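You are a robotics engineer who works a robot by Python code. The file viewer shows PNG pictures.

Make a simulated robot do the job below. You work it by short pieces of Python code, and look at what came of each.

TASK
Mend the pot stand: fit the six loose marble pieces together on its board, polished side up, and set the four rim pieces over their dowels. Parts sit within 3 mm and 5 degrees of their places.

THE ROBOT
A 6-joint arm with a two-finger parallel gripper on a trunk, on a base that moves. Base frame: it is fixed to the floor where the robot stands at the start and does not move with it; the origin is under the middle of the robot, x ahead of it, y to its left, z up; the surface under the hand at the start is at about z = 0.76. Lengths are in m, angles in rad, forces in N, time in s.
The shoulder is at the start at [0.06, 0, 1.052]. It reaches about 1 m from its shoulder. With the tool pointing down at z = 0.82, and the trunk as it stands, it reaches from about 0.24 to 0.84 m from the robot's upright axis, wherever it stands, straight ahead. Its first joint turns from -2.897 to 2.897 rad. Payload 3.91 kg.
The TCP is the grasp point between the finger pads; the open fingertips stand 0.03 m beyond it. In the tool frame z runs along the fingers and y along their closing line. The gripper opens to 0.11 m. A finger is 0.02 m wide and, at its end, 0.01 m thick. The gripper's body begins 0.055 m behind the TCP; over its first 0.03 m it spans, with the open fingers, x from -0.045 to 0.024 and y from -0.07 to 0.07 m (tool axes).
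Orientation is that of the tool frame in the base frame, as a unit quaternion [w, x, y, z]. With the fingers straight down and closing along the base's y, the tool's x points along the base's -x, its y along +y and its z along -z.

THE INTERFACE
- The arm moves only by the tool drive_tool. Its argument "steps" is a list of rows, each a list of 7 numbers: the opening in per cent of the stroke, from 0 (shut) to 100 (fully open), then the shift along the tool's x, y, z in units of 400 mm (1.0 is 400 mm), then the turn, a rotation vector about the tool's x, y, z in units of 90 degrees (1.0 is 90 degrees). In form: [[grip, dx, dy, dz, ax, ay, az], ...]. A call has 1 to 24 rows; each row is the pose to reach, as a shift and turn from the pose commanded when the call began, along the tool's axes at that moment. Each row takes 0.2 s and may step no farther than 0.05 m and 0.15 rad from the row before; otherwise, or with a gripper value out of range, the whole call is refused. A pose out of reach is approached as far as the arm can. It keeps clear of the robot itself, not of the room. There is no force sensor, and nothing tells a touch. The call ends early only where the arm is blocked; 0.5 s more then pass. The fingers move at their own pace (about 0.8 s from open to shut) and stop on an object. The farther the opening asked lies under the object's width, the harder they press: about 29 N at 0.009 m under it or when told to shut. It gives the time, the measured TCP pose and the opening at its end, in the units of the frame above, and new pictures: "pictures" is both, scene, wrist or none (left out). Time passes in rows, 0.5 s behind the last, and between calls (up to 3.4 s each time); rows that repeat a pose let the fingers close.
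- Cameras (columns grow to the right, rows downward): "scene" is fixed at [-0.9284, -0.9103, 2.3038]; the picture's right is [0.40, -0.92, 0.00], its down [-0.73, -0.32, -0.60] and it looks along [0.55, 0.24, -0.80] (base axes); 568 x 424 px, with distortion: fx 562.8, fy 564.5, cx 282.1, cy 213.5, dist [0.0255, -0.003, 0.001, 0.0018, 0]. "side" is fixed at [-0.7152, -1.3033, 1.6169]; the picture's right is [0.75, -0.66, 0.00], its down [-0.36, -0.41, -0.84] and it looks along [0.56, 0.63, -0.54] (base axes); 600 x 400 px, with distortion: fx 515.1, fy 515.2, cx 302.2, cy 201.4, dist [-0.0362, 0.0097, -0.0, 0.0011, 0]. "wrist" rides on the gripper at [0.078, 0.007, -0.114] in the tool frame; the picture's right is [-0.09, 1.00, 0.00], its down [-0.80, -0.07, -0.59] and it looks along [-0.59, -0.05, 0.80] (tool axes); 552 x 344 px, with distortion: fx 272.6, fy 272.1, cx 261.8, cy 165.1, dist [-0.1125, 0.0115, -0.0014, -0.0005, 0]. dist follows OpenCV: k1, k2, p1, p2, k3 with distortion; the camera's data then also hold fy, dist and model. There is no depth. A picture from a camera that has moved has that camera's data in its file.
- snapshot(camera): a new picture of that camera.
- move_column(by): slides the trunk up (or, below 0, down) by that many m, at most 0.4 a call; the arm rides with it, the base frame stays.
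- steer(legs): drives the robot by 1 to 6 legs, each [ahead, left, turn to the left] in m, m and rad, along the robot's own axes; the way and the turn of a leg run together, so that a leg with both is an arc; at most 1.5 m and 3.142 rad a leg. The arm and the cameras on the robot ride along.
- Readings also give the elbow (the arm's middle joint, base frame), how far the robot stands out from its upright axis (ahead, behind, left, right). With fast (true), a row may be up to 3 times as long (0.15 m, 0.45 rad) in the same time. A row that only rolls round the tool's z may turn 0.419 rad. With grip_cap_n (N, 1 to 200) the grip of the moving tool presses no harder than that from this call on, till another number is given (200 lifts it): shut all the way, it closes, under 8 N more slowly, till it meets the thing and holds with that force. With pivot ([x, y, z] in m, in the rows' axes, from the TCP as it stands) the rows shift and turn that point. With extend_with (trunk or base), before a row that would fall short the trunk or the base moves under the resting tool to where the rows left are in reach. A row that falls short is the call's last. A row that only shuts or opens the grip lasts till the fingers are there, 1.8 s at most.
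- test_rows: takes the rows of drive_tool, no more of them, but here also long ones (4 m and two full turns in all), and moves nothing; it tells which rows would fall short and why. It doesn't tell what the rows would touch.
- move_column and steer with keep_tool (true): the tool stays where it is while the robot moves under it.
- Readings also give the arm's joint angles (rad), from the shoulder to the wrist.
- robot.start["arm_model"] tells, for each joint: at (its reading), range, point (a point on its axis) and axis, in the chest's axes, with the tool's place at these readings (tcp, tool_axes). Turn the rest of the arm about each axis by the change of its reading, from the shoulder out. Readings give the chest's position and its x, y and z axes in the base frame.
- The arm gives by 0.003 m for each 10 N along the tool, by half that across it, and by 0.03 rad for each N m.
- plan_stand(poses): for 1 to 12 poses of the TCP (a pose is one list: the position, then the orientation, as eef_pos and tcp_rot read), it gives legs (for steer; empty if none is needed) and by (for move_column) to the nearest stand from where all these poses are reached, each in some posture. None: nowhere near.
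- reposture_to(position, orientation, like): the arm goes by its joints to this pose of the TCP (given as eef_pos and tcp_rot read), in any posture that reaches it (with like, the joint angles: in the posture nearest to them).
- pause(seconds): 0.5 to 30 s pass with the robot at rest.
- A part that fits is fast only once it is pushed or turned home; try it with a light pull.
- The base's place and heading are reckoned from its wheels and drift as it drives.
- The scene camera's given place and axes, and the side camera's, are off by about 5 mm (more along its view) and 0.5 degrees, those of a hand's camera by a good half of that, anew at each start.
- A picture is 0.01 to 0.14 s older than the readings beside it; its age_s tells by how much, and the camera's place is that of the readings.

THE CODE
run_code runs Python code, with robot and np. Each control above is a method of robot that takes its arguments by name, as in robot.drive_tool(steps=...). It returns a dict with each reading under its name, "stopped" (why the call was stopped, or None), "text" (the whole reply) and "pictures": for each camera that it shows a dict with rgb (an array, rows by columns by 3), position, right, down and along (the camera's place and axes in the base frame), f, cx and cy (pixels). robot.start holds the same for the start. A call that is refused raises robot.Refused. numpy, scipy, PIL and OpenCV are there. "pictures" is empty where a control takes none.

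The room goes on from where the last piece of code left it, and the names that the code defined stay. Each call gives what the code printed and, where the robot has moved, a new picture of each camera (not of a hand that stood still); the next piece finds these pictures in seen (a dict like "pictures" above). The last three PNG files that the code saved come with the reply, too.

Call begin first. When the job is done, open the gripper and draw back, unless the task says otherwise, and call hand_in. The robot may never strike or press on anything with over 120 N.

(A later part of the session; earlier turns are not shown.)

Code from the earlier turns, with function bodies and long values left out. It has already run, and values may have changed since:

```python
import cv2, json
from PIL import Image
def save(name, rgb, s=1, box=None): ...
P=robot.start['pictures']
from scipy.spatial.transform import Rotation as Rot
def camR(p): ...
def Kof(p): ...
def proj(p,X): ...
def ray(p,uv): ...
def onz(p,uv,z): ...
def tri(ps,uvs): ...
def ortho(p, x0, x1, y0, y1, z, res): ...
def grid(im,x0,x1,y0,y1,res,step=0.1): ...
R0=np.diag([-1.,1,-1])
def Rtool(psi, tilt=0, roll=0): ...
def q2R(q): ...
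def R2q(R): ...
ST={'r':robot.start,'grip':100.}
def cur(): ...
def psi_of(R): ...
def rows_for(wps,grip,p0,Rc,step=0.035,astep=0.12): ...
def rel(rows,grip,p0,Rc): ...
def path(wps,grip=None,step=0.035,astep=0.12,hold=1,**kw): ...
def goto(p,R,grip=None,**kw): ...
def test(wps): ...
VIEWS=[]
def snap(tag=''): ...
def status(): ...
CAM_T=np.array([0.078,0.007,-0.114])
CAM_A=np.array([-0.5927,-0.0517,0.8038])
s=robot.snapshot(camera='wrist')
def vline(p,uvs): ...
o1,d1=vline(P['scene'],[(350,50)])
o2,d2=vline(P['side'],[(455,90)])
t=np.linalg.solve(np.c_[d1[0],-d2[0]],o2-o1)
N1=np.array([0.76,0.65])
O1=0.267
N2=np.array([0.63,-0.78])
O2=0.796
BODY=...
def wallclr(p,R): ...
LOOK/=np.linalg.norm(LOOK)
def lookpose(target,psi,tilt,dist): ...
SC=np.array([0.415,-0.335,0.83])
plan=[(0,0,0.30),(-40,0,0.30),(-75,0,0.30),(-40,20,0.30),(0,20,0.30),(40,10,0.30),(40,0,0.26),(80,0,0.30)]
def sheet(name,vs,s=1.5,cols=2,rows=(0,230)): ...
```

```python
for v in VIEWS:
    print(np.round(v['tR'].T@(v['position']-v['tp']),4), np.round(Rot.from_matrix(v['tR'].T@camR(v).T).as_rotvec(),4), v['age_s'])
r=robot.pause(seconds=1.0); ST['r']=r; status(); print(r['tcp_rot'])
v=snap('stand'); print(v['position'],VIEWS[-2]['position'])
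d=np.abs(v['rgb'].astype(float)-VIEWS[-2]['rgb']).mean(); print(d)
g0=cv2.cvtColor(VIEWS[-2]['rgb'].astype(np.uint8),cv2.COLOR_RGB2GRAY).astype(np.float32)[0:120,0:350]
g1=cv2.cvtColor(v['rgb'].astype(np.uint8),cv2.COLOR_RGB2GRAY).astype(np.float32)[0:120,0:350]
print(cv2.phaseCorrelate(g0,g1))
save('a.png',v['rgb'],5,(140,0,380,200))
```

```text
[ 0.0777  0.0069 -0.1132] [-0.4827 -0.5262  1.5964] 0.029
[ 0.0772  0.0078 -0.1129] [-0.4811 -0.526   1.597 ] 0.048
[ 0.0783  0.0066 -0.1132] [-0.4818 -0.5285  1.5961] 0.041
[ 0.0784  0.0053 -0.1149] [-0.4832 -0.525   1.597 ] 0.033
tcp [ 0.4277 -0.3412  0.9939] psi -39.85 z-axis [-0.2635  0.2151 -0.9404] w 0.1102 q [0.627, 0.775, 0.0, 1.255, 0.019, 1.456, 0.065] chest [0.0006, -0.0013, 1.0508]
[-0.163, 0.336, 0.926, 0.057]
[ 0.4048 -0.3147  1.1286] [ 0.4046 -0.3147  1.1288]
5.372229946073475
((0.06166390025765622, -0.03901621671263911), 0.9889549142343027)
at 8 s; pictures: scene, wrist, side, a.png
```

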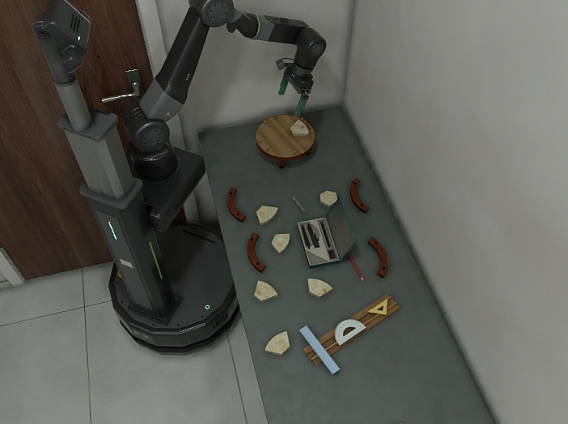

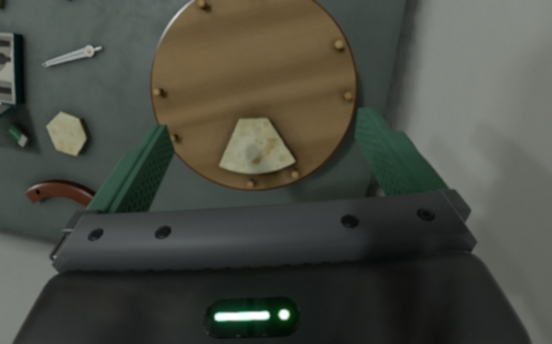

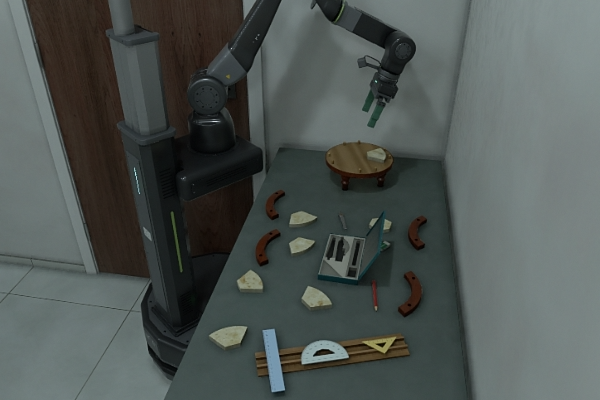

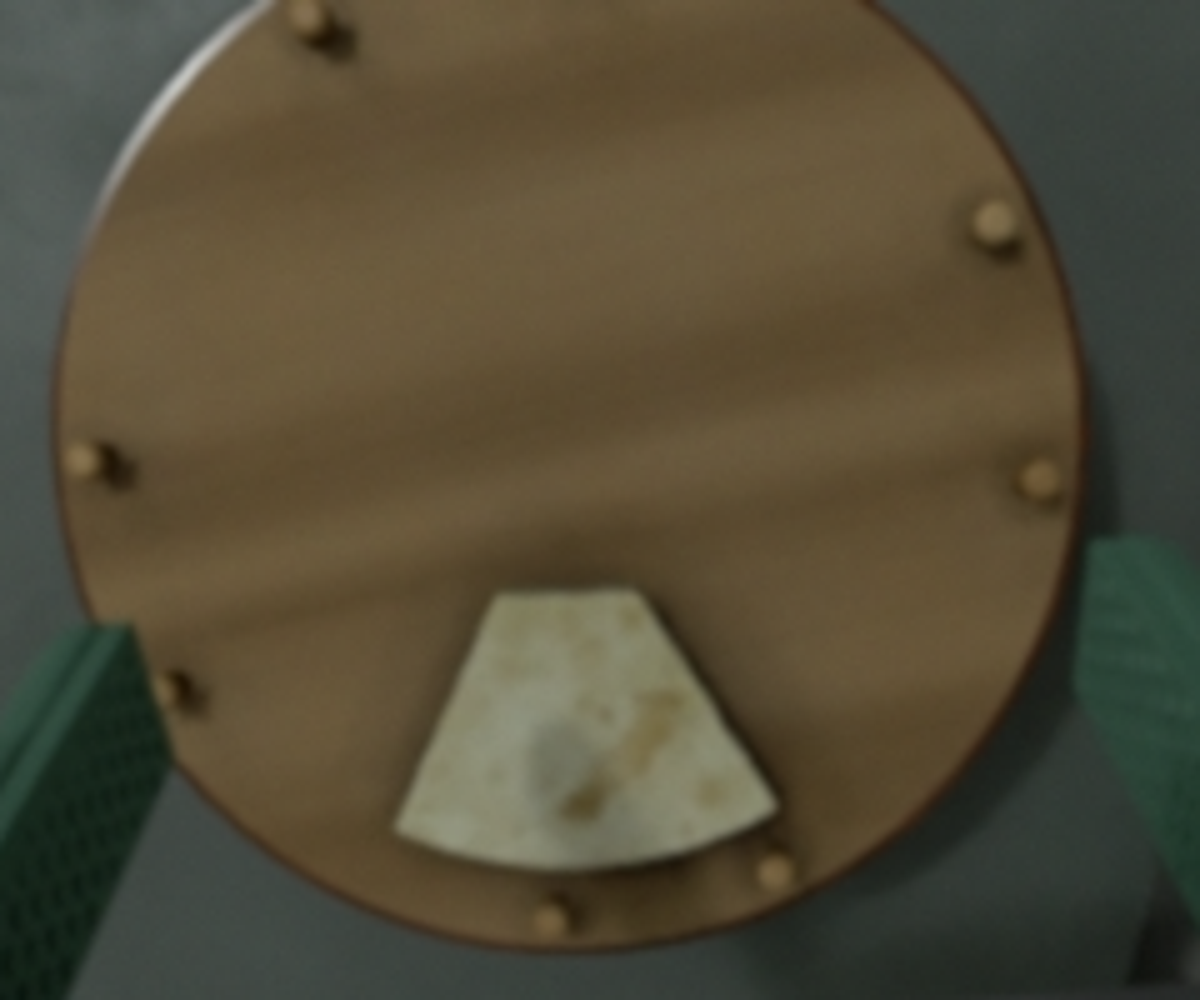

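```python
ST['cmd']=cur()
LOG=[]
def path(wps,grip=None,step=0.035,astep=0.12,hold=1,**kw):
    if grip is None: grip=ST['grip']
    ST['grip']=grip
    p0,Rc=ST['cmd']
    rows=rows_for(wps,grip,p0,Rc,step,astep); rows+= [rows[-1]]*hold
    while rows:
        ch,rows=rows[:24],rows[24:]
        r=robot.drive_tool(steps=rel(ch,grip,p0,Rc),**kw); ST['r']=r
        if r['stopped']:
            ST['cmd']=cur(); print('STOPPED',r['stopped'],r['text']); raise RuntimeError('stopped')
        p0,Rc=ch[-1]; ST['cmd']=(p0,Rc)
    LOG.append((ST['cmd'],cur(),r['joint angles'],r['chest position']))
    return r
def snap(tag=''):
    s=robot.snapshot(camera='wrist'); p=dict(s['pictures']['wrist'])
    p['tp'],p['tR']=cur(); p['cp'],p['cR']=ST['cmd']; p['tag']=tag; p['w']=ST['r']['gripper_width']; p['q']=ST['r']['joint angles']; p['id']=len(VIEWS)
    VIEWS.append(p); return p
def err():
    p,R=cur(); c,Rc=ST['cmd']
    return np.round((p-c)*1000,1), np.round(Rot.from_matrix(R@Rc.T).as_rotvec()*1000,1)
print(onz(VIEWS[-1],[(140+570/5,400/5)],0.83))
SC=np.array([0.405,-0.345,0.83])
plan=[(0,15,0.32),(40,10,0.32),(80,0,0.32),(40,0,0.32),(0,0,0.32),(-40,0,0.32),(-80,0,0.32),(-50,20,0.32)]
n0=len(VIEWS)
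for a in plan:
    p,R=lookpose(SC,*a); assert min(wallclr(p,R))>0.03
    goto(p,R,hold=3); v=snap('stand'); print(v['id'],a,err(),np.round(v['cR'].T@(v['position']-v['cp']),4), np.round(Rot.from_matrix(v['cR'].T@camR(v).T).as_rotvec(),4))
sheet('a.png',VIEWS[n0:])
```

```text
[[ 0.38937225 -0.32401472  0.83      ]]
5 (0, 15, 0.32) (array([0.1, 0.5, 1.1]), array([2.2, 3. , 1.7])) [ 0.0782  0.0076 -0.1135] [-0.484  -0.5229  1.5946]
6 (40, 10, 0.32) (array([-0.7,  0.3,  0.2]), array([ 2.5,  3.3, -1.6])) [ 0.0784  0.0072 -0.1144] [-0.4861 -0.523   1.6   ]
7 (80, 0, 0.32) (array([-0.6,  1.4,  1.1]), array([1.5, 1.3, 0.4])) [ 0.078   0.007  -0.1138] [-0.4842 -0.5263  1.5983]
8 (40, 0, 0.32) (array([-0.4, -0.4,  1.7]), array([ 7. , -1.7,  2.3])) [ 0.0804  0.0059 -0.1135] [-0.4902 -0.5251  1.5953]
9 (0, 0, 0.32) (array([ 0.3, -0.1,  0. ]), array([4., 6., 4.])) [ 0.0765  0.0058 -0.1155] [-0.4806 -0.5187  1.5932]
10 (-40, 0, 0.32) (array([ 0.5, -0.4,  2. ]), array([ 2.6,  1.2, -2.3])) [ 0.0777  0.0071 -0.1142] [-0.4809 -0.5234  1.5976]
11 (-80, 0, 0.32) (array([0.7, 1. , 1. ]), array([ 1. ,  4.3, -0.4])) [ 0.0777  0.0069 -0.1152] [-0.4764 -0.5289  1.5987]
12 (-50, 20, 0.32) (array([0.9, 1. , 0.8]), array([1. , 2.9, 2.9])) [ 0.0782  0.0083 -0.115 ] [-0.4786 -0.5232  1.5968]
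at 23 s; pictures: scene, wrist, side, a.png
```

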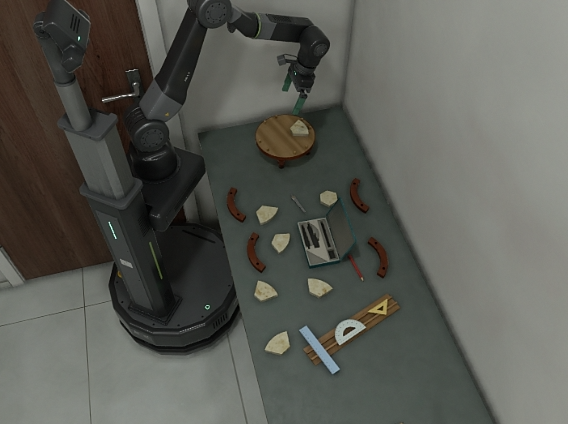

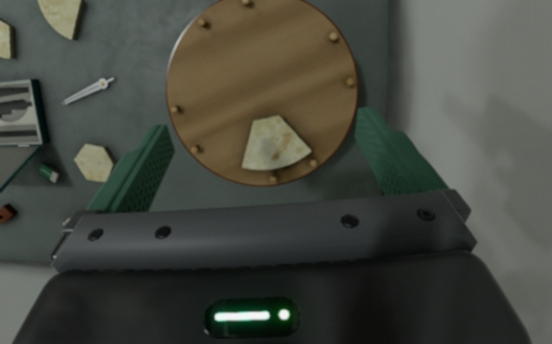

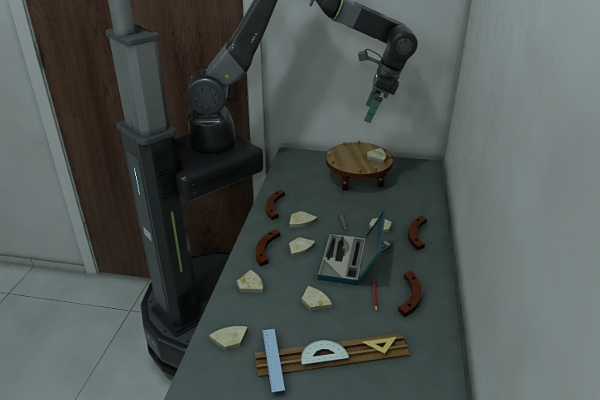

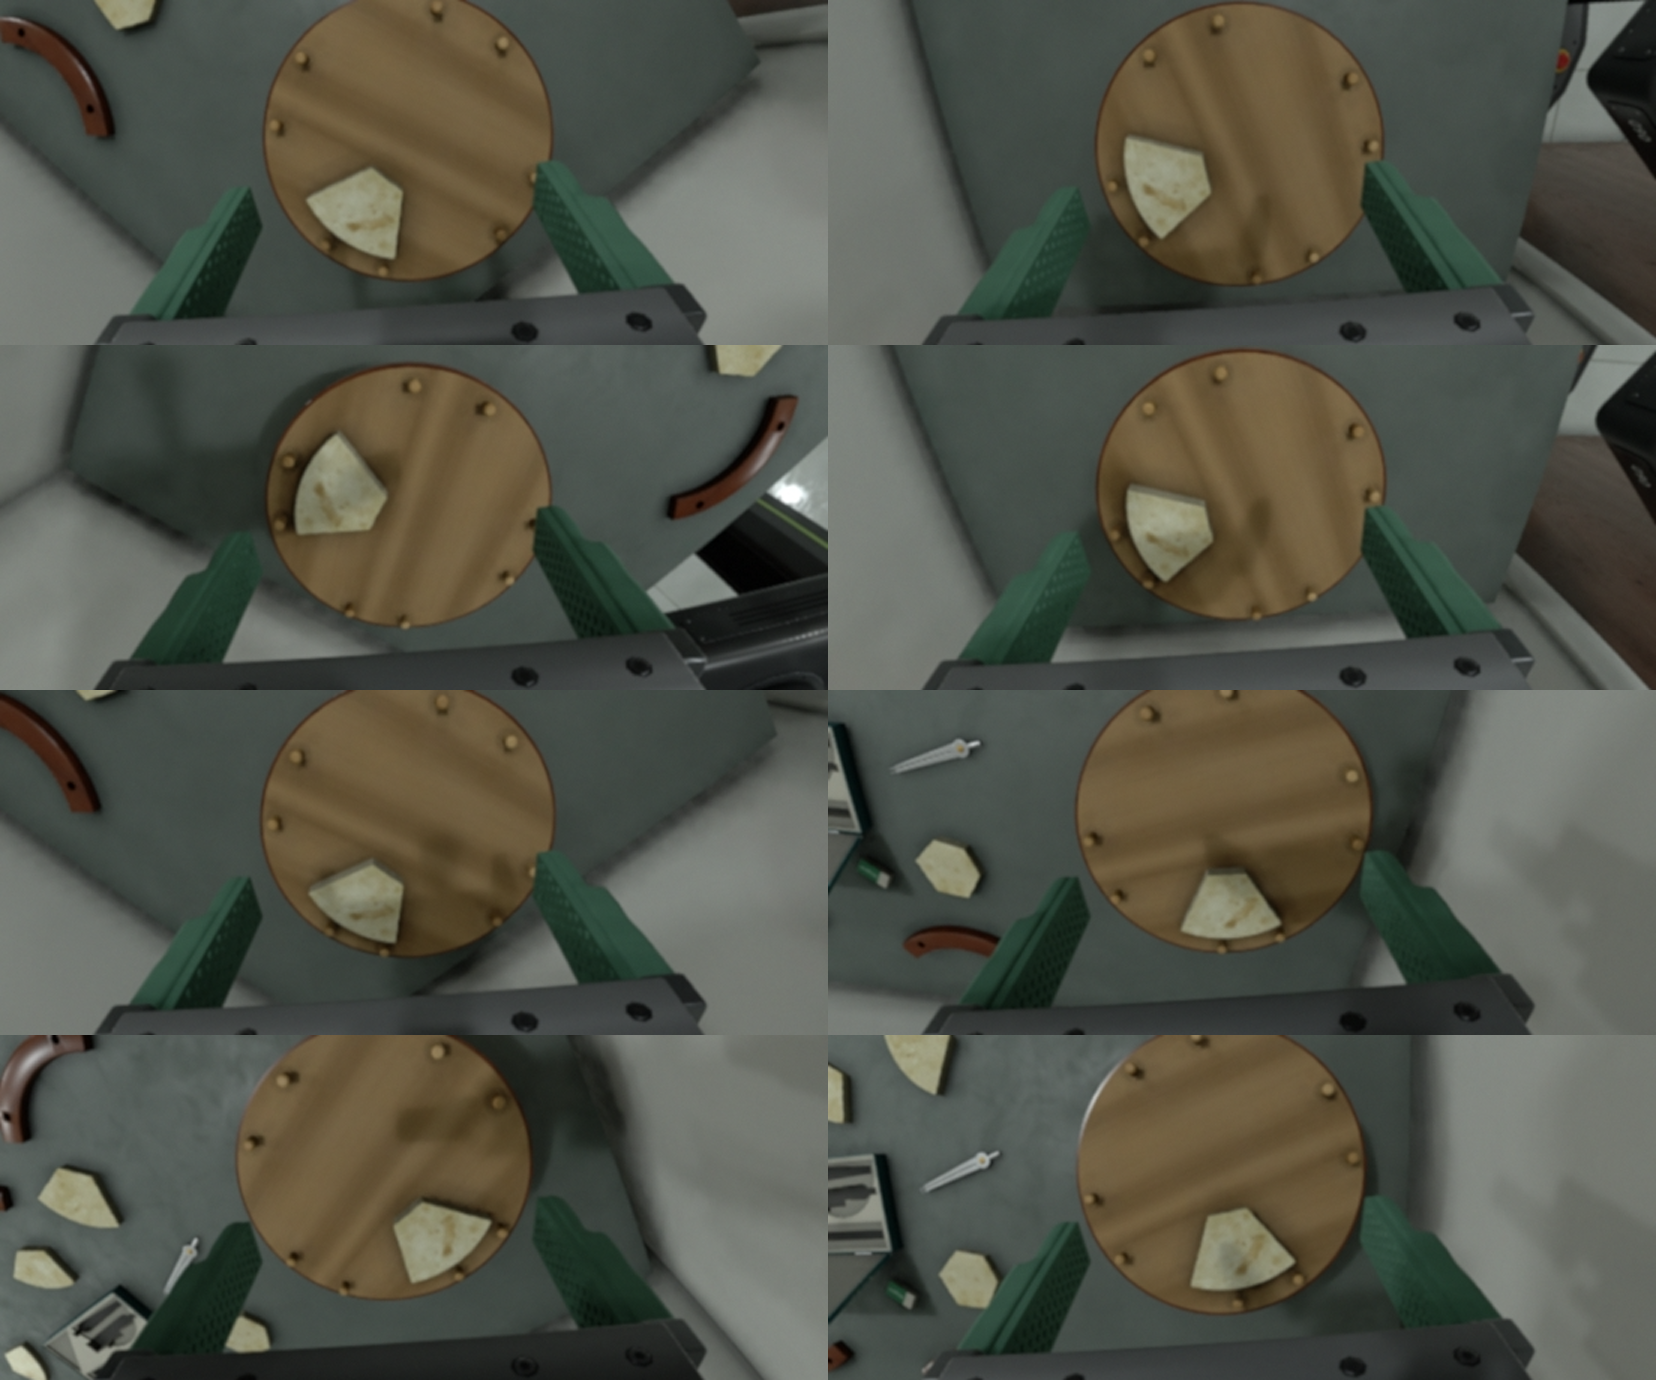

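```python
print(tri([P['scene'],P['side']],[(190+598/4,90+430/4),(180+818/4,120+367/4)]))
print(tri([P['scene'],P['side']],[(190+663/4,90+605/4),(180+803/4,120+530/4)]))
def heading(p): return np.degrees(np.arctan2(p[1],p[0]-0.06))
T={'hex':(0.245,-0.575),'A':(0.095,-0.405),'B':(0.01,-0.49),'C':(-0.18,-0.52),'D':(-0.10,-0.665),'E':(-0.32,-0.63),
   'r1':(0.085,-0.285),'r2':(-0.06,-0.43),'r3':(0.295,-0.66),'r4':(0.085,-0.81)}
n0=len(VIEWS)
for k,psi,tilt in [('r3',-55,5),('hex',-70,15),('A',-85,15),('r1',-85,15),('B',-95,15),('C',-115,15),('E',-120,15),('D',-105,15),('r4',-70,0)]:
    p,R=lookpose([*T[k],0.785],psi,tilt,0.33); print(k,np.round(p,3),wallclr(p,R),test([(p,R)])[:120])
```

```text
[ 0.1843387  -0.62359046  0.87690597]
[ 0.0462026  -0.72827086  0.87666892]
r3 [ 0.276 -0.625  0.976] (np.float64(0.386), np.float64(0.072)) every row is in reach
hex [ 0.247 -0.568  0.98 ] (np.float64(0.373), np.float64(0.102)) every row is in reach
A [ 0.099 -0.399  0.98 ] (np.float64(0.381), np.float64(0.319)) every row is in reach
r1 [ 0.089 -0.279  0.98 ] (np.float64(0.311), np.float64(0.419)) every row is in reach
B [ 0.015 -0.484  0.98 ] (np.float64(0.496), np.float64(0.303)) every row is in reach
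C [-0.173 -0.517  0.98 ] (np.float64(0.656), np.float64(0.402)) every row is in reach
E [-0.313 -0.627  0.98 ] (np.float64(0.835), np.float64(0.407)) would fall short: row 1 (row 1: joint 3, 5 at its end (1 is at the shoulder); short by 0.004 m and 0.0 rad; the last pos
D [-0.094 -0.66   0.98 ] (np.float64(0.69), np.float64(0.235)) every row is in reach
r4 [ 0.07  -0.755  0.972] (np.float64(0.624), np.float64(0.096)) every row is in reach
at 23 s; pictures: scene, wrist, side
```

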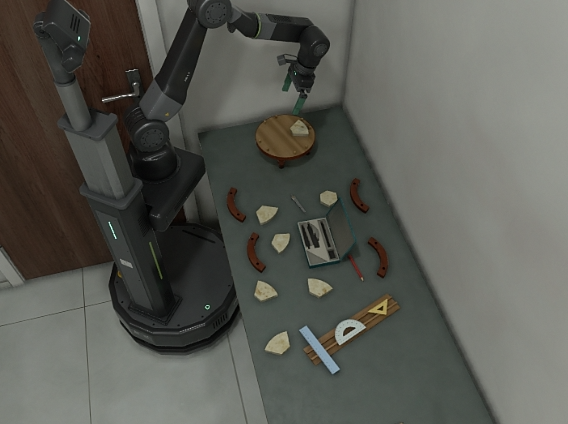

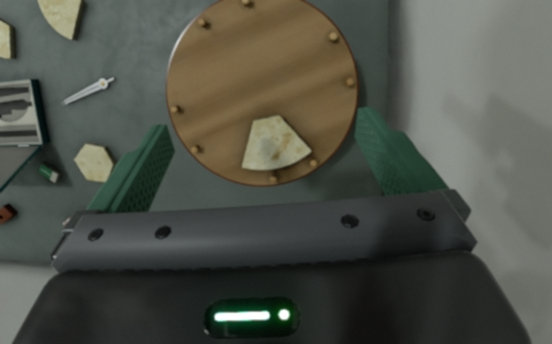

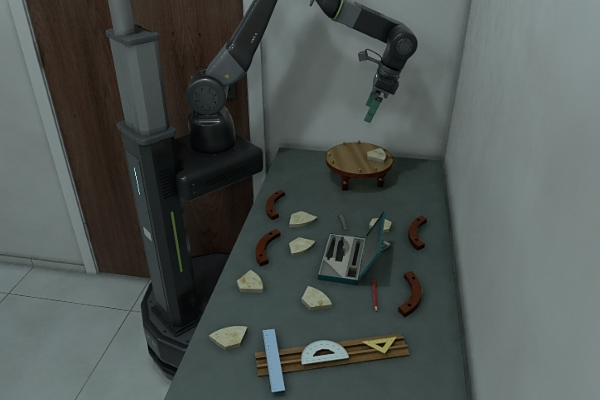

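```python
n0=len(VIEWS)
for k,psi,tilt in [('r3',-55,0),('hex',-70,15),('r1',-85,15),('A',-85,15),('B',-95,15),('C',-115,15),('E',-120,5),('D',-105,10),('r4',-75,0)]:
    p,R=lookpose([*T[k],0.785],psi,tilt,0.31)
    goto(p,R,hold=3); v=snap(k); print(v['id'],k,err(),ST['r']['chest position'])
sheet('a.png',VIEWS[n0:n0+6]);sheet('b.png',VIEWS[n0+6:])
```

```text
13 r3 (array([ 0.1, -0.4,  0.6]), array([ 5.4,  1.7, -4.9])) [0.0018, -0.0023, 1.0515]
14 hex (array([ 0.3, -0.9,  1.1]), array([ 4.6, -0.6, -1. ])) [0.0018, -0.0023, 1.0515]
15 r1 (array([-2.5,  1.2,  2.1]), array([ 2.4, -0.5,  4. ])) [-0.0, -0.0007, 1.0524]
16 A (array([-1.3,  0.3,  1.7]), array([ 5.2, -0.4,  4. ])) [-0.0011, -0.002, 1.051]
17 B (array([-0.9,  0.8,  1.6]), array([ 3.7, -2.1,  4.2])) [-0.0014, -0.0024, 1.051]
18 C (array([-0. ,  1.9,  2.3]), array([3. , 2.1, 1.1])) [-0.0, -0.0018, 1.0526]
19 E (array([ 0.1,  0. , -0.3]), array([ 4. ,  1.9, -1.5])) [-0.0005, -0.0021, 1.0526]
20 D (array([ 0.1, -1. ,  0.3]), array([6.8, 0.3, 4.3])) [0.0003, -0.0023, 1.0526]
21 r4 (array([ 0.7, -0.7, -0.7]), array([ 5.6,  0.7, -0.8])) [-0.0, -0.0035, 1.0508]
at 43 s; pictures: scene, wrist, side, a.png, b.png
```

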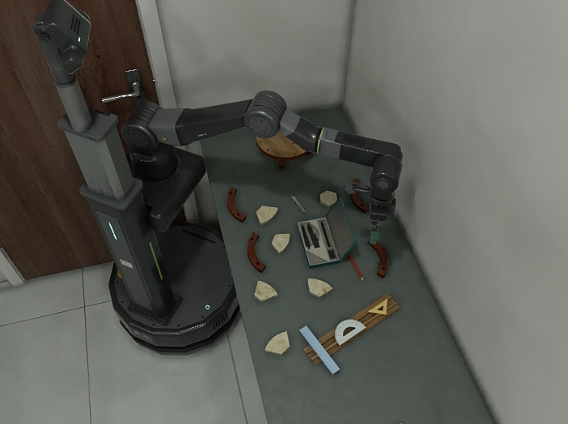

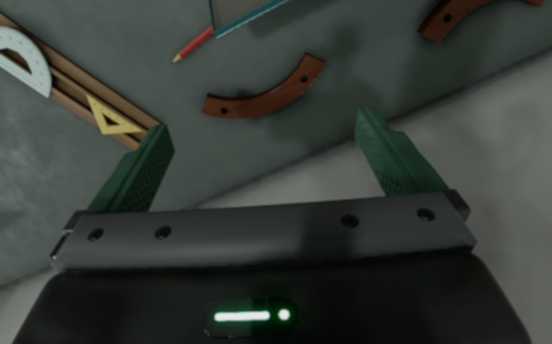

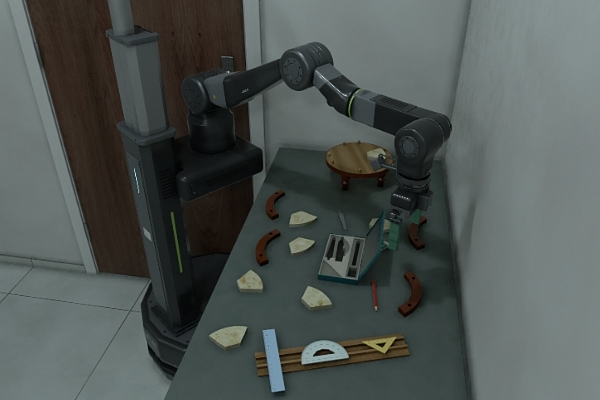

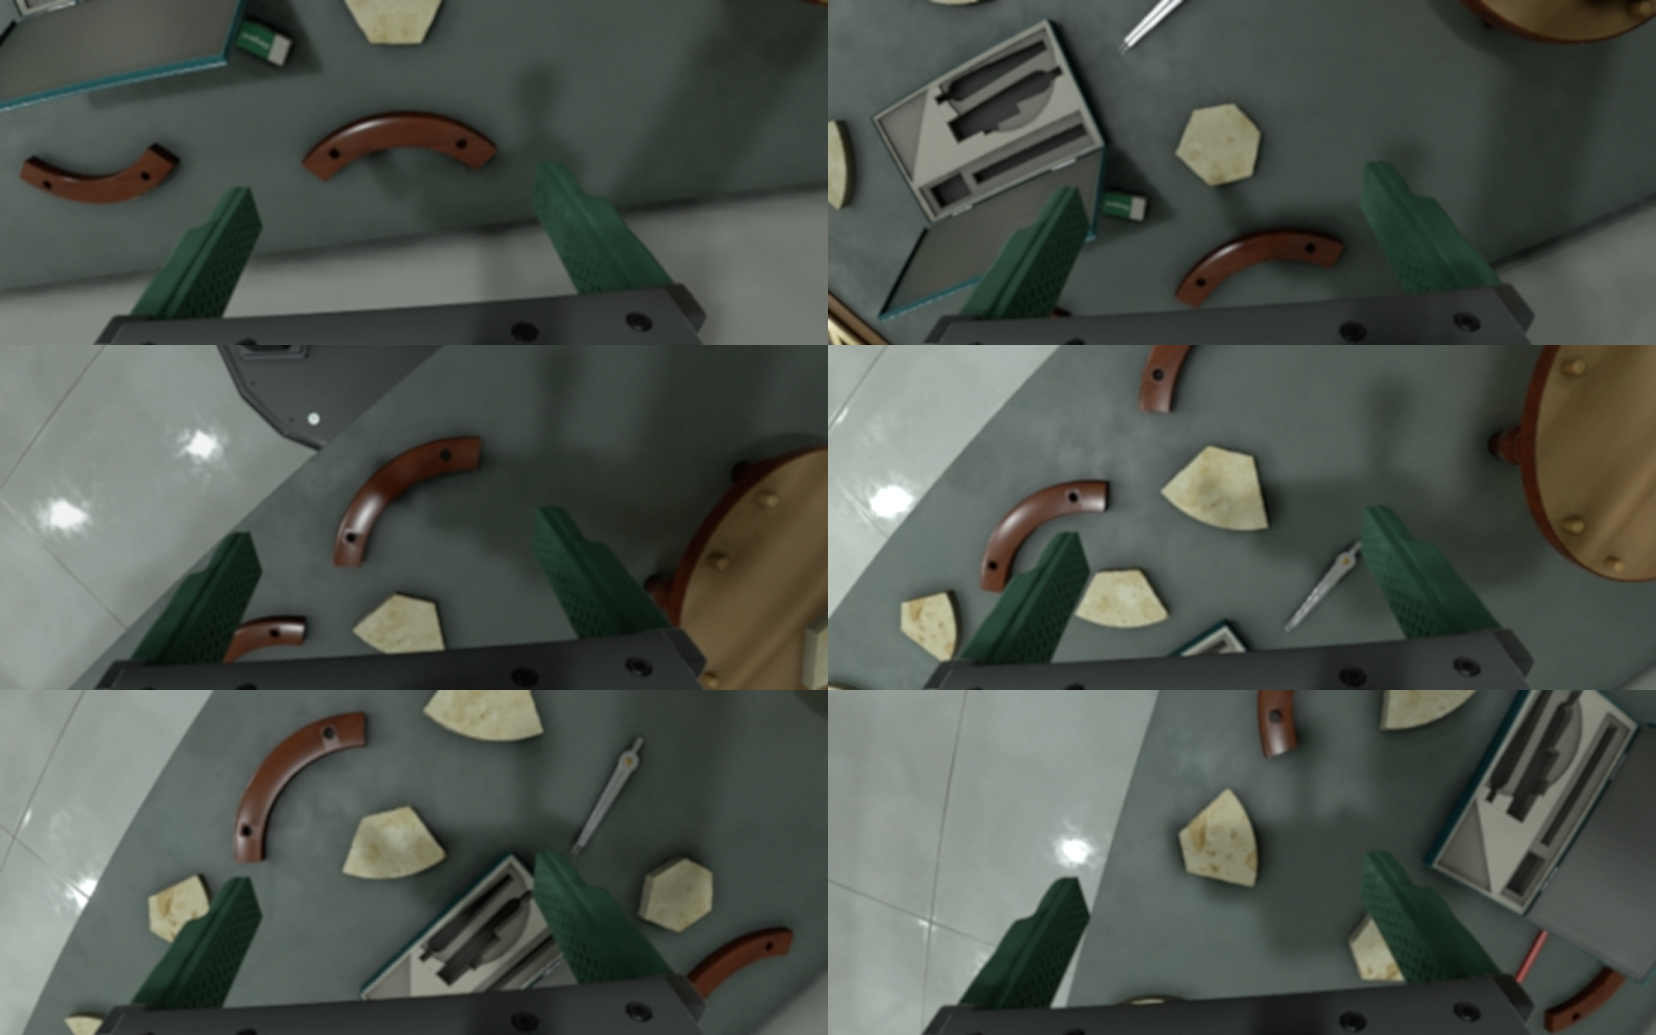

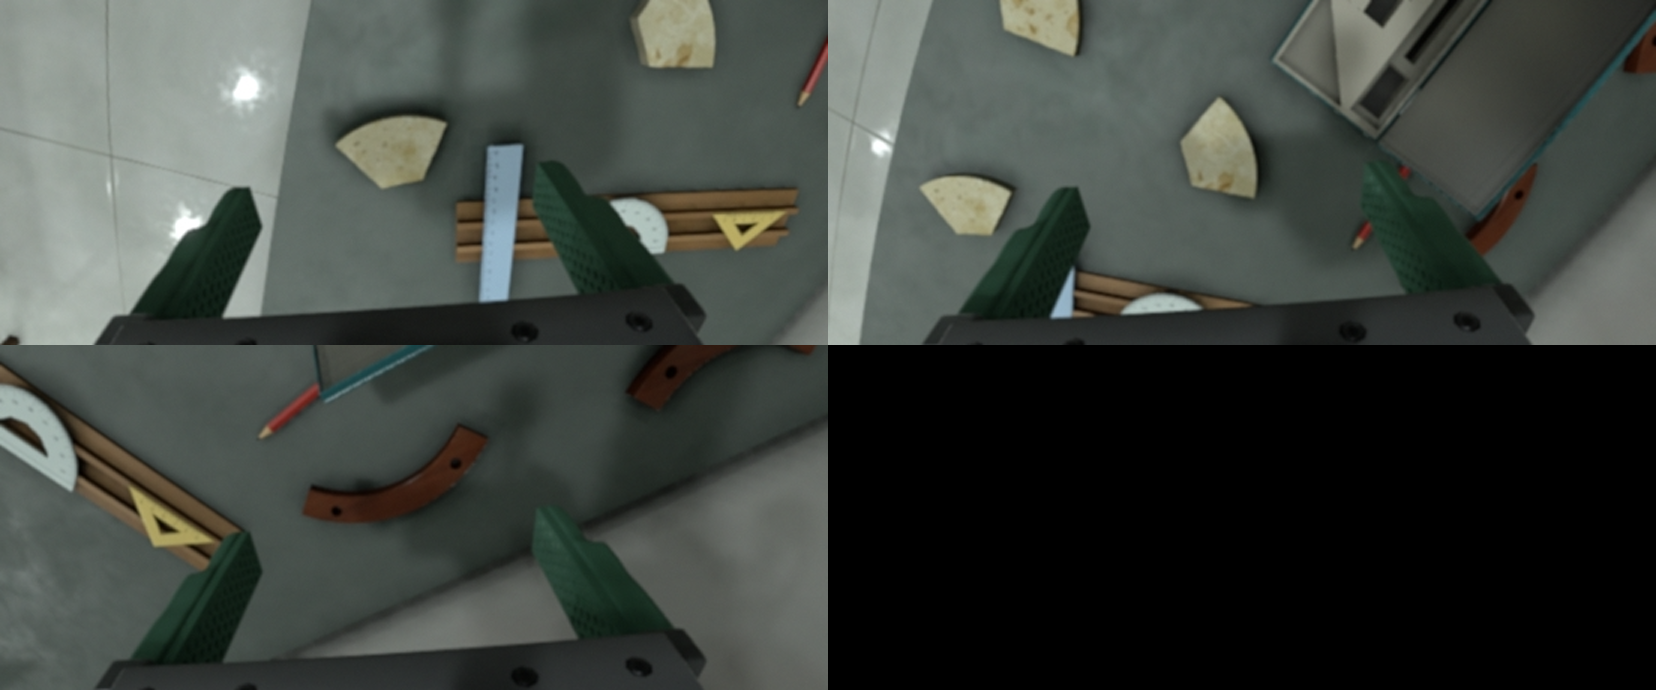

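```python
def seg_marble(v):
    rgb=v['rgb'].astype(np.float32)
    m=((rgb[...,0]>105)&(rgb[...,1]>100)&(rgb[...,0]-rgb[...,2]>14)&(rgb[...,1]>0.87*rgb[...,0])).astype(np.uint8)
    m=cv2.morphologyEx(m,cv2.MORPH_CLOSE,np.ones((5,5),np.uint8))
    return m
T2={}
for v in VIEWS[13:22]:
    if v['tag'].startswith('r'): continue
    m=seg_marble(v); n,lab,st,cen=cv2.connectedComponentsWithStats(m)
    i=min([i for i in range(1,n) if st[i,4]>500],key=lambda i:np.linalg.norm(cen[i]-[260,100]))
    T2[v['tag']]=onz(v,[cen[i]],0.787)[0]; print(v['tag'],st[i],np.round(T2[v['tag']],4))
for k,psi,tilt,d in [('D',-105,22,0.2),('E',-120,10,0.2),('C',-115,22,0.2),('B',-95,22,0.2),('A',-85,22,0.2),('hex',-142,22,0.22)]:
    p,R=lookpose(T2[k],psi,tilt,d); print(k,np.round(p,3),wallclr(p,R),test([(p,R)])[:150])
```

```text
hex [ 233   70   54   53 2127] [ 0.2406 -0.5629  0.787 ]
A [ 223   67   70   56 2645] [ 0.0934 -0.393   0.787 ]
B [ 229   78   66   48 2170] [ 0.009  -0.4866  0.787 ]
C [ 235   66   50   64 2227] [-0.179  -0.5121  0.787 ]
E [ 225   78   72   48 2287] [-0.3153 -0.6218  0.787 ]
D [ 236   65   49   66 2224] [-0.099  -0.6584  0.787 ]
D [-0.105 -0.68   0.852] (np.float64(0.726), np.float64(0.22)) every row is in reach
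E [-0.32  -0.629  0.855] (np.float64(0.829), np.float64(0.413)) every row is in reach
C [-0.188 -0.532  0.852] (np.float64(0.694), np.float64(0.394)) every row is in reach
B [ 0.007 -0.509  0.852] (np.float64(0.531), np.float64(0.28)) every row is in reach
A [ 0.095 -0.415  0.852] (np.float64(0.399), np.float64(0.298)) every row is in reach
hex [ 0.224 -0.577  0.872] (np.float64(0.418), np.float64(0.13)) every row is in reach
at 43 s; pictures: scene, wrist, side
```

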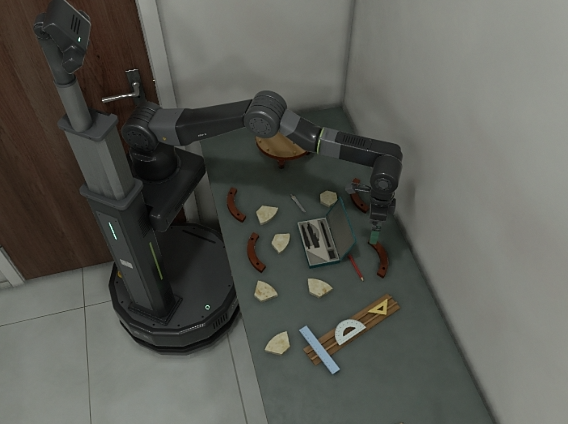

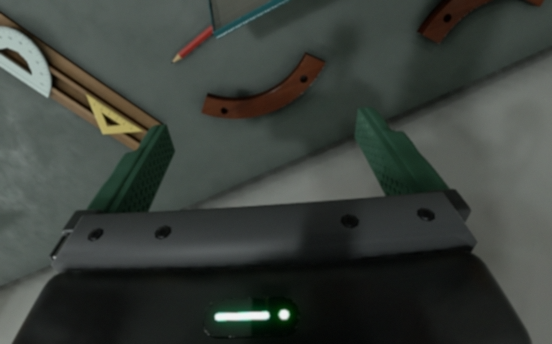

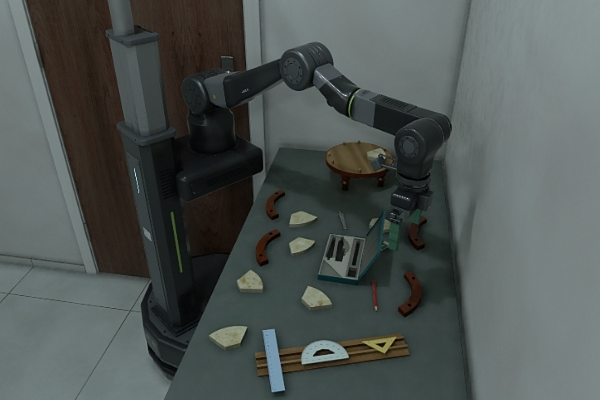

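```python
from scipy.spatial import cKDTree
H1=tri([P['scene'],P['side']],[(190+546/4,90+510/4),(180+743/4,120+472/4)]); H2=tri([P['scene'],P['side']],[(190+600/4,90+678/4),(180+714/4,120+638/4)])
F1=tri([P['scene'],P['side']],[(190+432/4,90+530/4),(180+600/4,120+455/4)]); F2=tri([P['scene'],P['side']],[(190+476/4,90+703/4),(180+554/4,120+620/4)])
print(H1,H2,F1,F2)
L1=np.array([0.1843,-0.6236,0.877]); L2=np.array([0.0462,-0.7283,0.877])
def quad(a,b,c,d,n=40):
    u,w=np.meshgrid(np.linspace(0,1,n),np.linspace(0,1,n)); u=u.reshape(-1,1); w=w.reshape(-1,1)
    return (a*(1-u)+b*u)*(1-w)+(c*(1-u)+d*u)*w
CASE=cKDTree(np.vstack([quad(H1,H2,L1,L2),quad(H1,H2,F1,F2)]))
def box(x0,x1,y0,y1,z0,z1,s=0.006):
    g=[np.linspace(a,b,int((b-a)/s)+2) for a,b in((x0,x1),(y0,y1),(z0,z1))]
    return np.stack(np.meshgrid(*g),-1).reshape(-1,3)
def gripcloud(w):
    h=w/2
    return np.vstack([box(-0.01,0.01,h,h+0.012,0,0.03),box(-0.01,0.01,-h-0.012,-h,0,0.03),box(-0.012,0.012,h,h+0.02,-0.055,0),box(-0.012,0.012,-h-0.02,-h,-0.055,0),
      box(-0.045,0.03,-0.075,0.075,-0.12,-0.055,0.01),box(0.055,0.105,-0.025,0.035,-0.145,-0.1,0.01)])
def clr(p,R,w=None):
    if w is None: w=ST['grip']*0.0011
    X=np.asarray(p)+gripcloud(w)@R.T
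    return dict(case=round(CASE.query(X)[0].min(),3),zmin=round(X[:,2].min(),3),wall=tuple(float(x) for x in wallclr(p,R)))
ZS=0.95
def hop(p,R,zs=ZS,grip=None,hold=3,**kw):
    p0,Rc=ST['cmd']; p=np.asarray(p,float)
    wps=[]
    if p0[2]<zs-0.002: wps.append((np.r_[p0[:2],zs],Rc))
    wps.append((np.r_[p[:2],max(zs,p[2])],R))
    if p[2]<zs: wps+= [(np.r_[p[:2],max(zs,p[2])],R),(p,R)]
    return path(wps,grip,hold=hold,**kw)
for k,psi,tilt,d in [('D',-105,22,0.2),('E',-120,10,0.2),('C',-115,22,0.2),('B',-95,22,0.2),('A',-85,22,0.2),('hex',-142,22,0.22),('hex',-142,10,0.22),('hex',38,22,0.22),('hex',-50,22,0.24)]:
    p,R=lookpose(T2[k],psi,tilt,d); print(k,np.round(p,3),clr(p,R))
```

```text
[ 0.15081107 -0.59681834  0.79463797] [ 0.01728623 -0.69423324  0.79057985] [ 0.09515985 -0.51744768  0.79256258] [-0.03839364 -0.61203112  0.7834092 ]
D [-0.105 -0.68   0.852] {'case': np.float64(0.053), 'zmin': np.float64(0.82), 'wall': (0.726, 0.22)}
E [-0.32  -0.629  0.855] {'case': np.float64(0.223), 'zmin': np.float64(0.824), 'wall': (0.829, 0.413)}
C [-0.188 -0.532  0.852] {'case': np.float64(0.11), 'zmin': np.float64(0.82), 'wall': (0.694, 0.394)}
B [ 0.007 -0.509  0.852] {'case': np.float64(0.033), 'zmin': np.float64(0.82), 'wall': (0.531, 0.28)}
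A [ 0.095 -0.415  0.852] {'case': np.float64(0.101), 'zmin': np.float64(0.82), 'wall': (0.399, 0.298)}
hex [ 0.224 -0.577  0.872] {'case': np.float64(0.029), 'zmin': np.float64(0.84), 'wall': (0.418, 0.13)}
hex [ 0.238 -0.566  0.874] {'case': np.float64(0.05), 'zmin': np.float64(0.843), 'wall': (0.37, 0.129)}
hex [ 0.257 -0.549  0.872] {'case': np.float64(0.097), 'zmin': np.float64(0.84), 'wall': (0.308, 0.129)}
hex [ 0.255 -0.578  0.892] {'case': np.float64(0.017), 'zmin': np.float64(0.86), 'wall': (0.374, 0.064)}
at 43 s; pictures: none, as the robot has not moved
```

```python
n0=len(VIEWS)
plan=[('D',[(-105,22,0.2),(-150,5,0.2)]),('E',[(-120,10,0.2),(-60,15,0.2)]),('C',[(-115,22,0.2),(-60,10,0.2)]),('B',[(-95,22,0.205),(-140,10,0.205)]),('A',[(-85,22,0.2),(-30,10,0.2)])]
for k,vs in plan:
    for j,(psi,tilt,d) in enumerate(vs):
        p,R=lookpose(T2[k],psi,tilt,d); c=clr(p,R); assert c['case']>0.025 and c['zmin']>0.815,(k,c)
        t=test([(p,R)])
        if not t.startswith('every'): print(k,t); continue
        if j==0: hop(p,R,zs=0.95 if k=='D' else 0.89)
        else: goto(p,R,hold=3)
        v=snap(k); print(v['id'],k,err())
sheet('a.png',VIEWS[n0:n0+6],rows=(0,200));sheet('b.png',VIEWS[n0+6:],rows=(0,200))
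```

```text
22 D (array([ 0.5, -0.8,  2.1]), array([2.1, 1.7, 6.5]))
23 D (array([-0.2,  0.7,  1.3]), array([ 0.3,  4.5, -1. ]))
24 E (array([-0.2,  0.4,  3. ]), array([-0.3, -1.1, -5. ]))
25 E (array([-0.5, -0.5,  2.1]), array([ 6. , -1.4,  2.8]))
26 C (array([0.3, 1.4, 1.7]), array([ 4. ,  0.1, -2.2]))
27 C (array([-0. , -0.8,  2.2]), array([ 4.8, -1.7,  1.8]))
28 B (array([0.6, 0.7, 1.2]), array([ 3.2, -3.1, -1.2]))
29 B (array([-0.4,  1.1,  1.5]), array([4.1, 1.3, 1. ]))
30 A (array([1.1, 0.8, 1.2]), array([-3.8,  4.2,  1.5]))
31 A (array([-1.4, -0.2,  1.8]), array([1.9, 3.3, 1.5]))
at 71 s; pictures: scene, wrist, side, a.png, b.png
```

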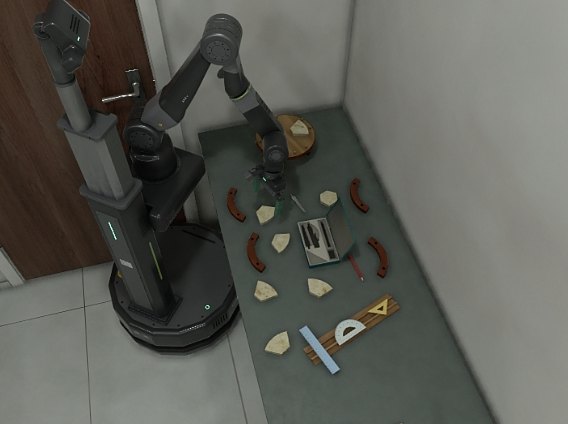

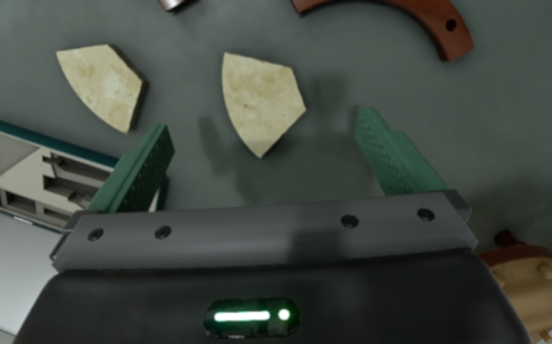

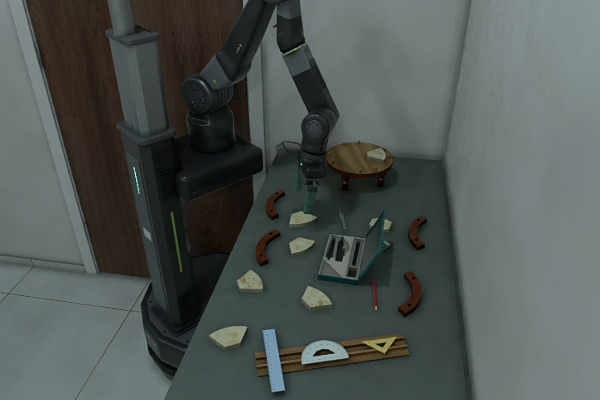

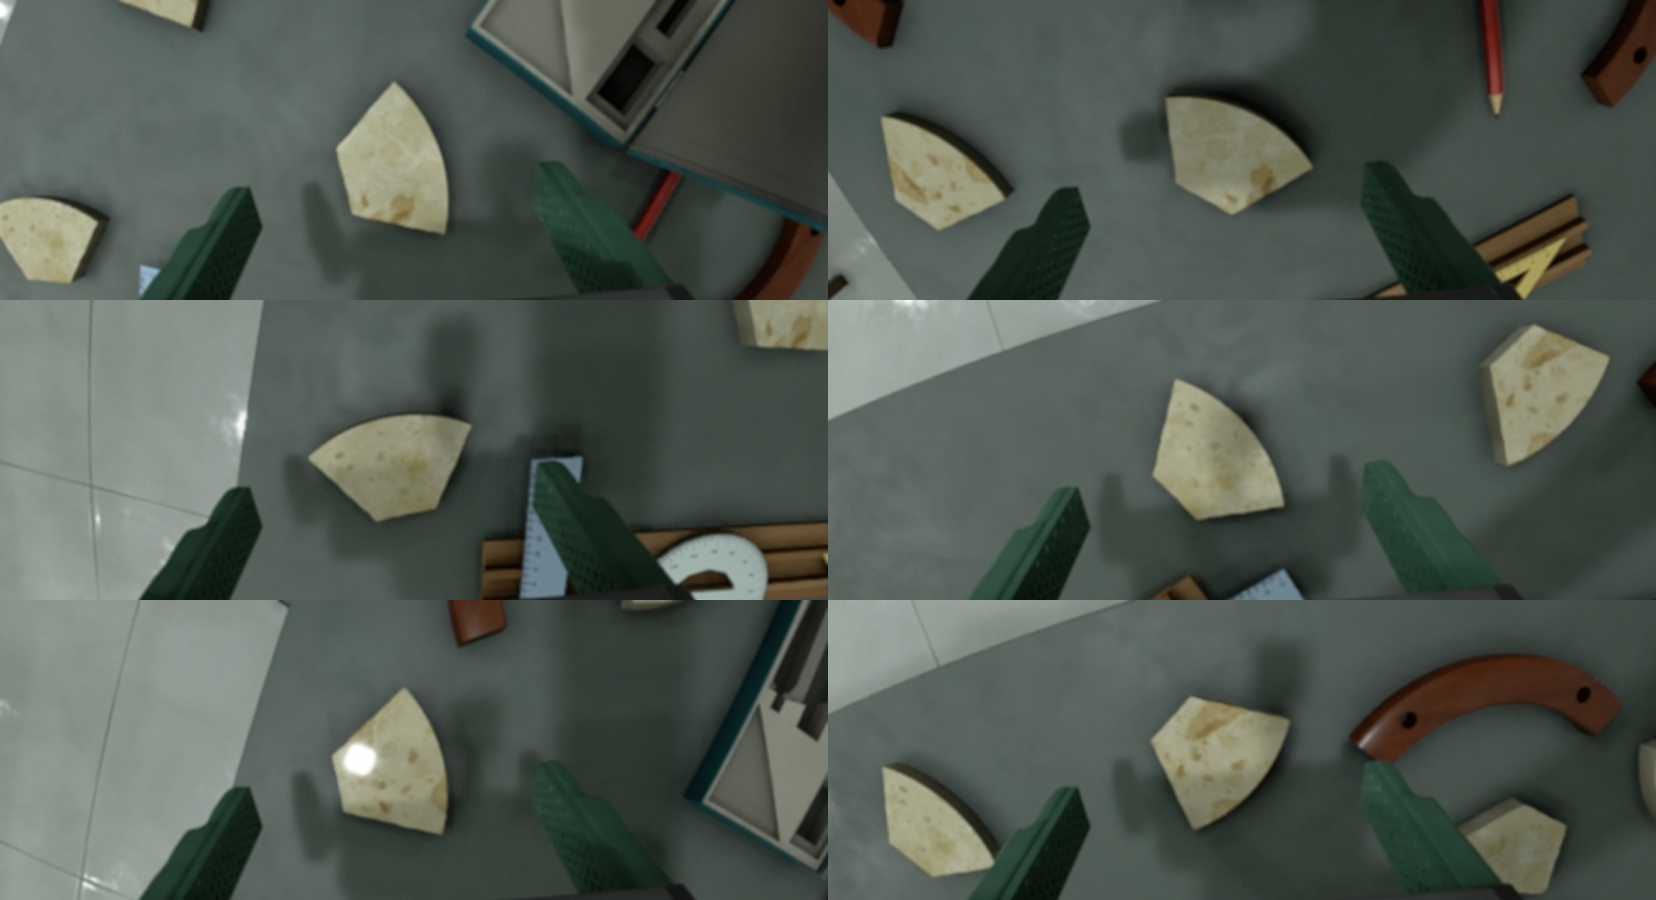

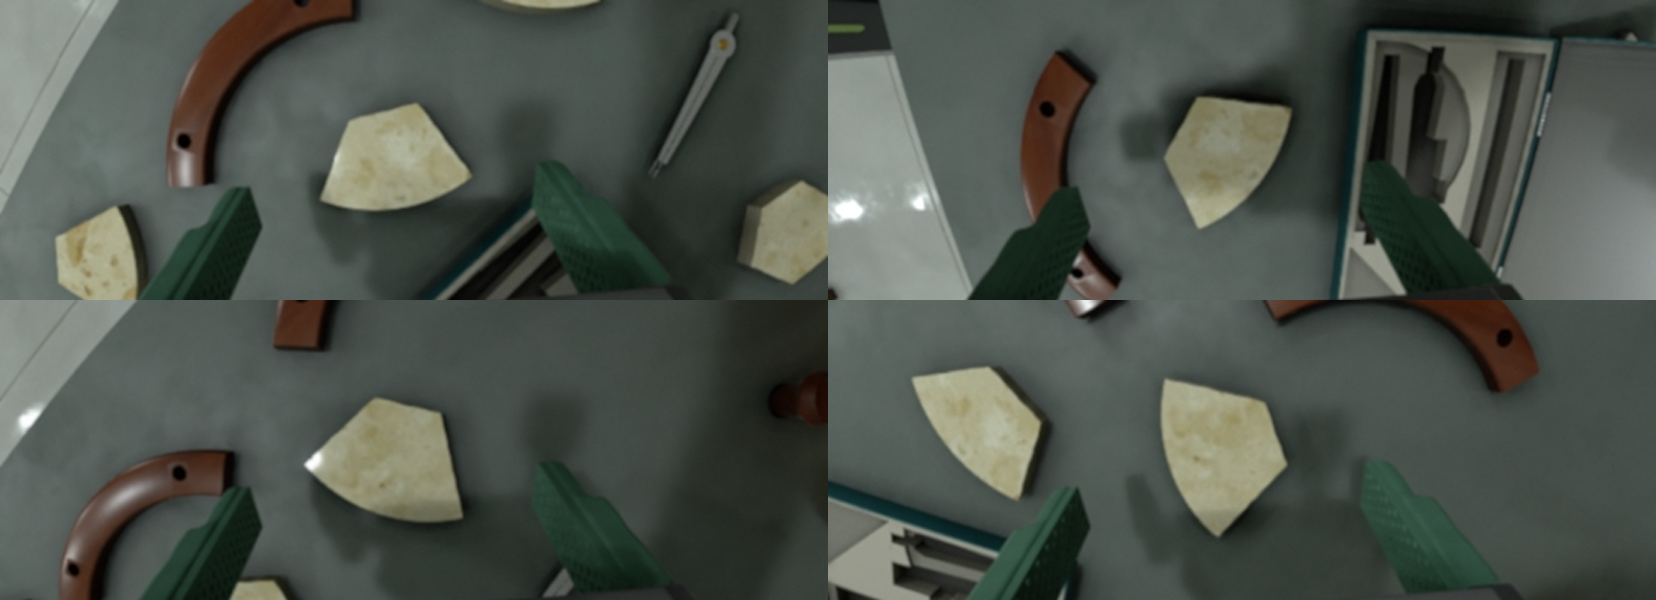

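```python
n0=len(VIEWS)
T2['r1']=np.array([0.085,-0.275,0.79]);T2['r2']=np.array([-0.062,-0.425,0.79]);T2['F']=np.array([0.462,-0.372,0.85])
plan=[('r2',[(-140,20,0.23),(-55,20,0.22)],0.9),('r1',[(-55,20,0.22),(-130,20,0.23)],0.9),('hex',[(-142,10,0.22),(-140,20,0.23)],0.95),('hex',[(38,22,0.21)],0.95),('F',[(-45,20,0.2),(20,15,0.2),(-90,10,0.2)],0.96)]
for k,vs,zs in plan:
    for j,(psi,tilt,d) in enumerate(vs):
        p,R=lookpose(T2[k],psi,tilt,d); c=clr(p,R); print(k,np.round(p,3),c)
        if not(c['case']>0.025 and c['zmin']>0.815 and min(c['wall'])>0.03): print('skip'); continue
        t=test([(p,R)])
        if not t.startswith('every'): print(k,t); continue
        if j==0:
            if abs(psi-psi_of(ST['cmd'][1]))>150:
                hop(np.r_[ST['cmd'][0][:2],0.96],Rtool(-50,0),hold=0)
            hop(p,R,zs=zs)
        else: goto(p,R,hold=3)
        v=snap(k); print(v['id'],k,err())
sheet('a.png',VIEWS[n0:n0+6],rows=(0,200));sheet('b.png',VIEWS[n0+6:],rows=(0,200))
```

```text
r2 [-0.075 -0.437  0.885] {'case': np.float64(0.117), 'zmin': np.float64(0.854), 'wall': (0.551, 0.425)}
32 r2 (array([ 0.7, -0.6,  1.7]), array([ 3.5, -0.6,  1. ]))
r2 [-0.051 -0.44   0.876] {'case': np.float64(0.147), 'zmin': np.float64(0.844), 'wall': (0.516, 0.371)}
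33 r2 (array([ 0.7, -0.4,  1.9]), array([ 4. , -4.2, -2. ]))
r1 [ 0.096 -0.29   0.876] {'case': np.float64(0.181), 'zmin': np.float64(0.844), 'wall': (0.307, 0.395)}
34 r1 (array([3.1, 0.5, 0.8]), array([ 3.8,  0.4, -3.1]))
r1 [ 0.074 -0.29   0.885] {'case': np.float64(0.185), 'zmin': np.float64(0.854), 'wall': (0.336, 0.434)}
35 r1 (array([-0.6, -0.2,  1.1]), array([ 3.7,  0.6, -2.1]))
hex [ 0.238 -0.566  0.874] {'case': np.float64(0.05), 'zmin': np.float64(0.843), 'wall': (0.37, 0.129)}
36 hex (array([1.4, 1.3, 0.1]), array([2. , 3.7, 1.6]))
hex [ 0.227 -0.575  0.882] {'case': np.float64(0.042), 'zmin': np.float64(0.851), 'wall': (0.41, 0.127)}
37 hex (array([1.4, 0.2, 0.4]), array([ 2.9, -2.6, -3.8]))
hex [ 0.258 -0.549  0.862] {'case': np.float64(0.1), 'zmin': np.float64(0.83), 'wall': (0.308, 0.129)}
38 hex (array([ 1.4, -1.1,  0.1]), array([ 1.2,  1.3, -4. ]))
F [ 0.476 -0.386  0.916] {'case': np.float64(0.304), 'zmin': np.float64(0.884), 'wall': (0.075, 0.081)}
39 F (array([ 2. , -0. ,  1.9]), array([3.5, 4. , 3.7]))
F [ 0.476 -0.367  0.917] {'case': np.float64(0.35), 'zmin': np.float64(0.886), 'wall': (0.048, 0.115)}
40 F (array([ 1.4, -0.9,  1.4]), array([-4.6,  2.2,  4.3]))
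F [ 0.462 -0.381  0.918] {'case': np.float64(0.291), 'zmin': np.float64(0.887), 'wall': (0.083, 0.11)}
41 F (array([ 0.6, -0.2, -0.2]), array([-1.8,  5.8, -0.9]))
at 111 s; pictures: scene, wrist, side, a.png, b.png
```

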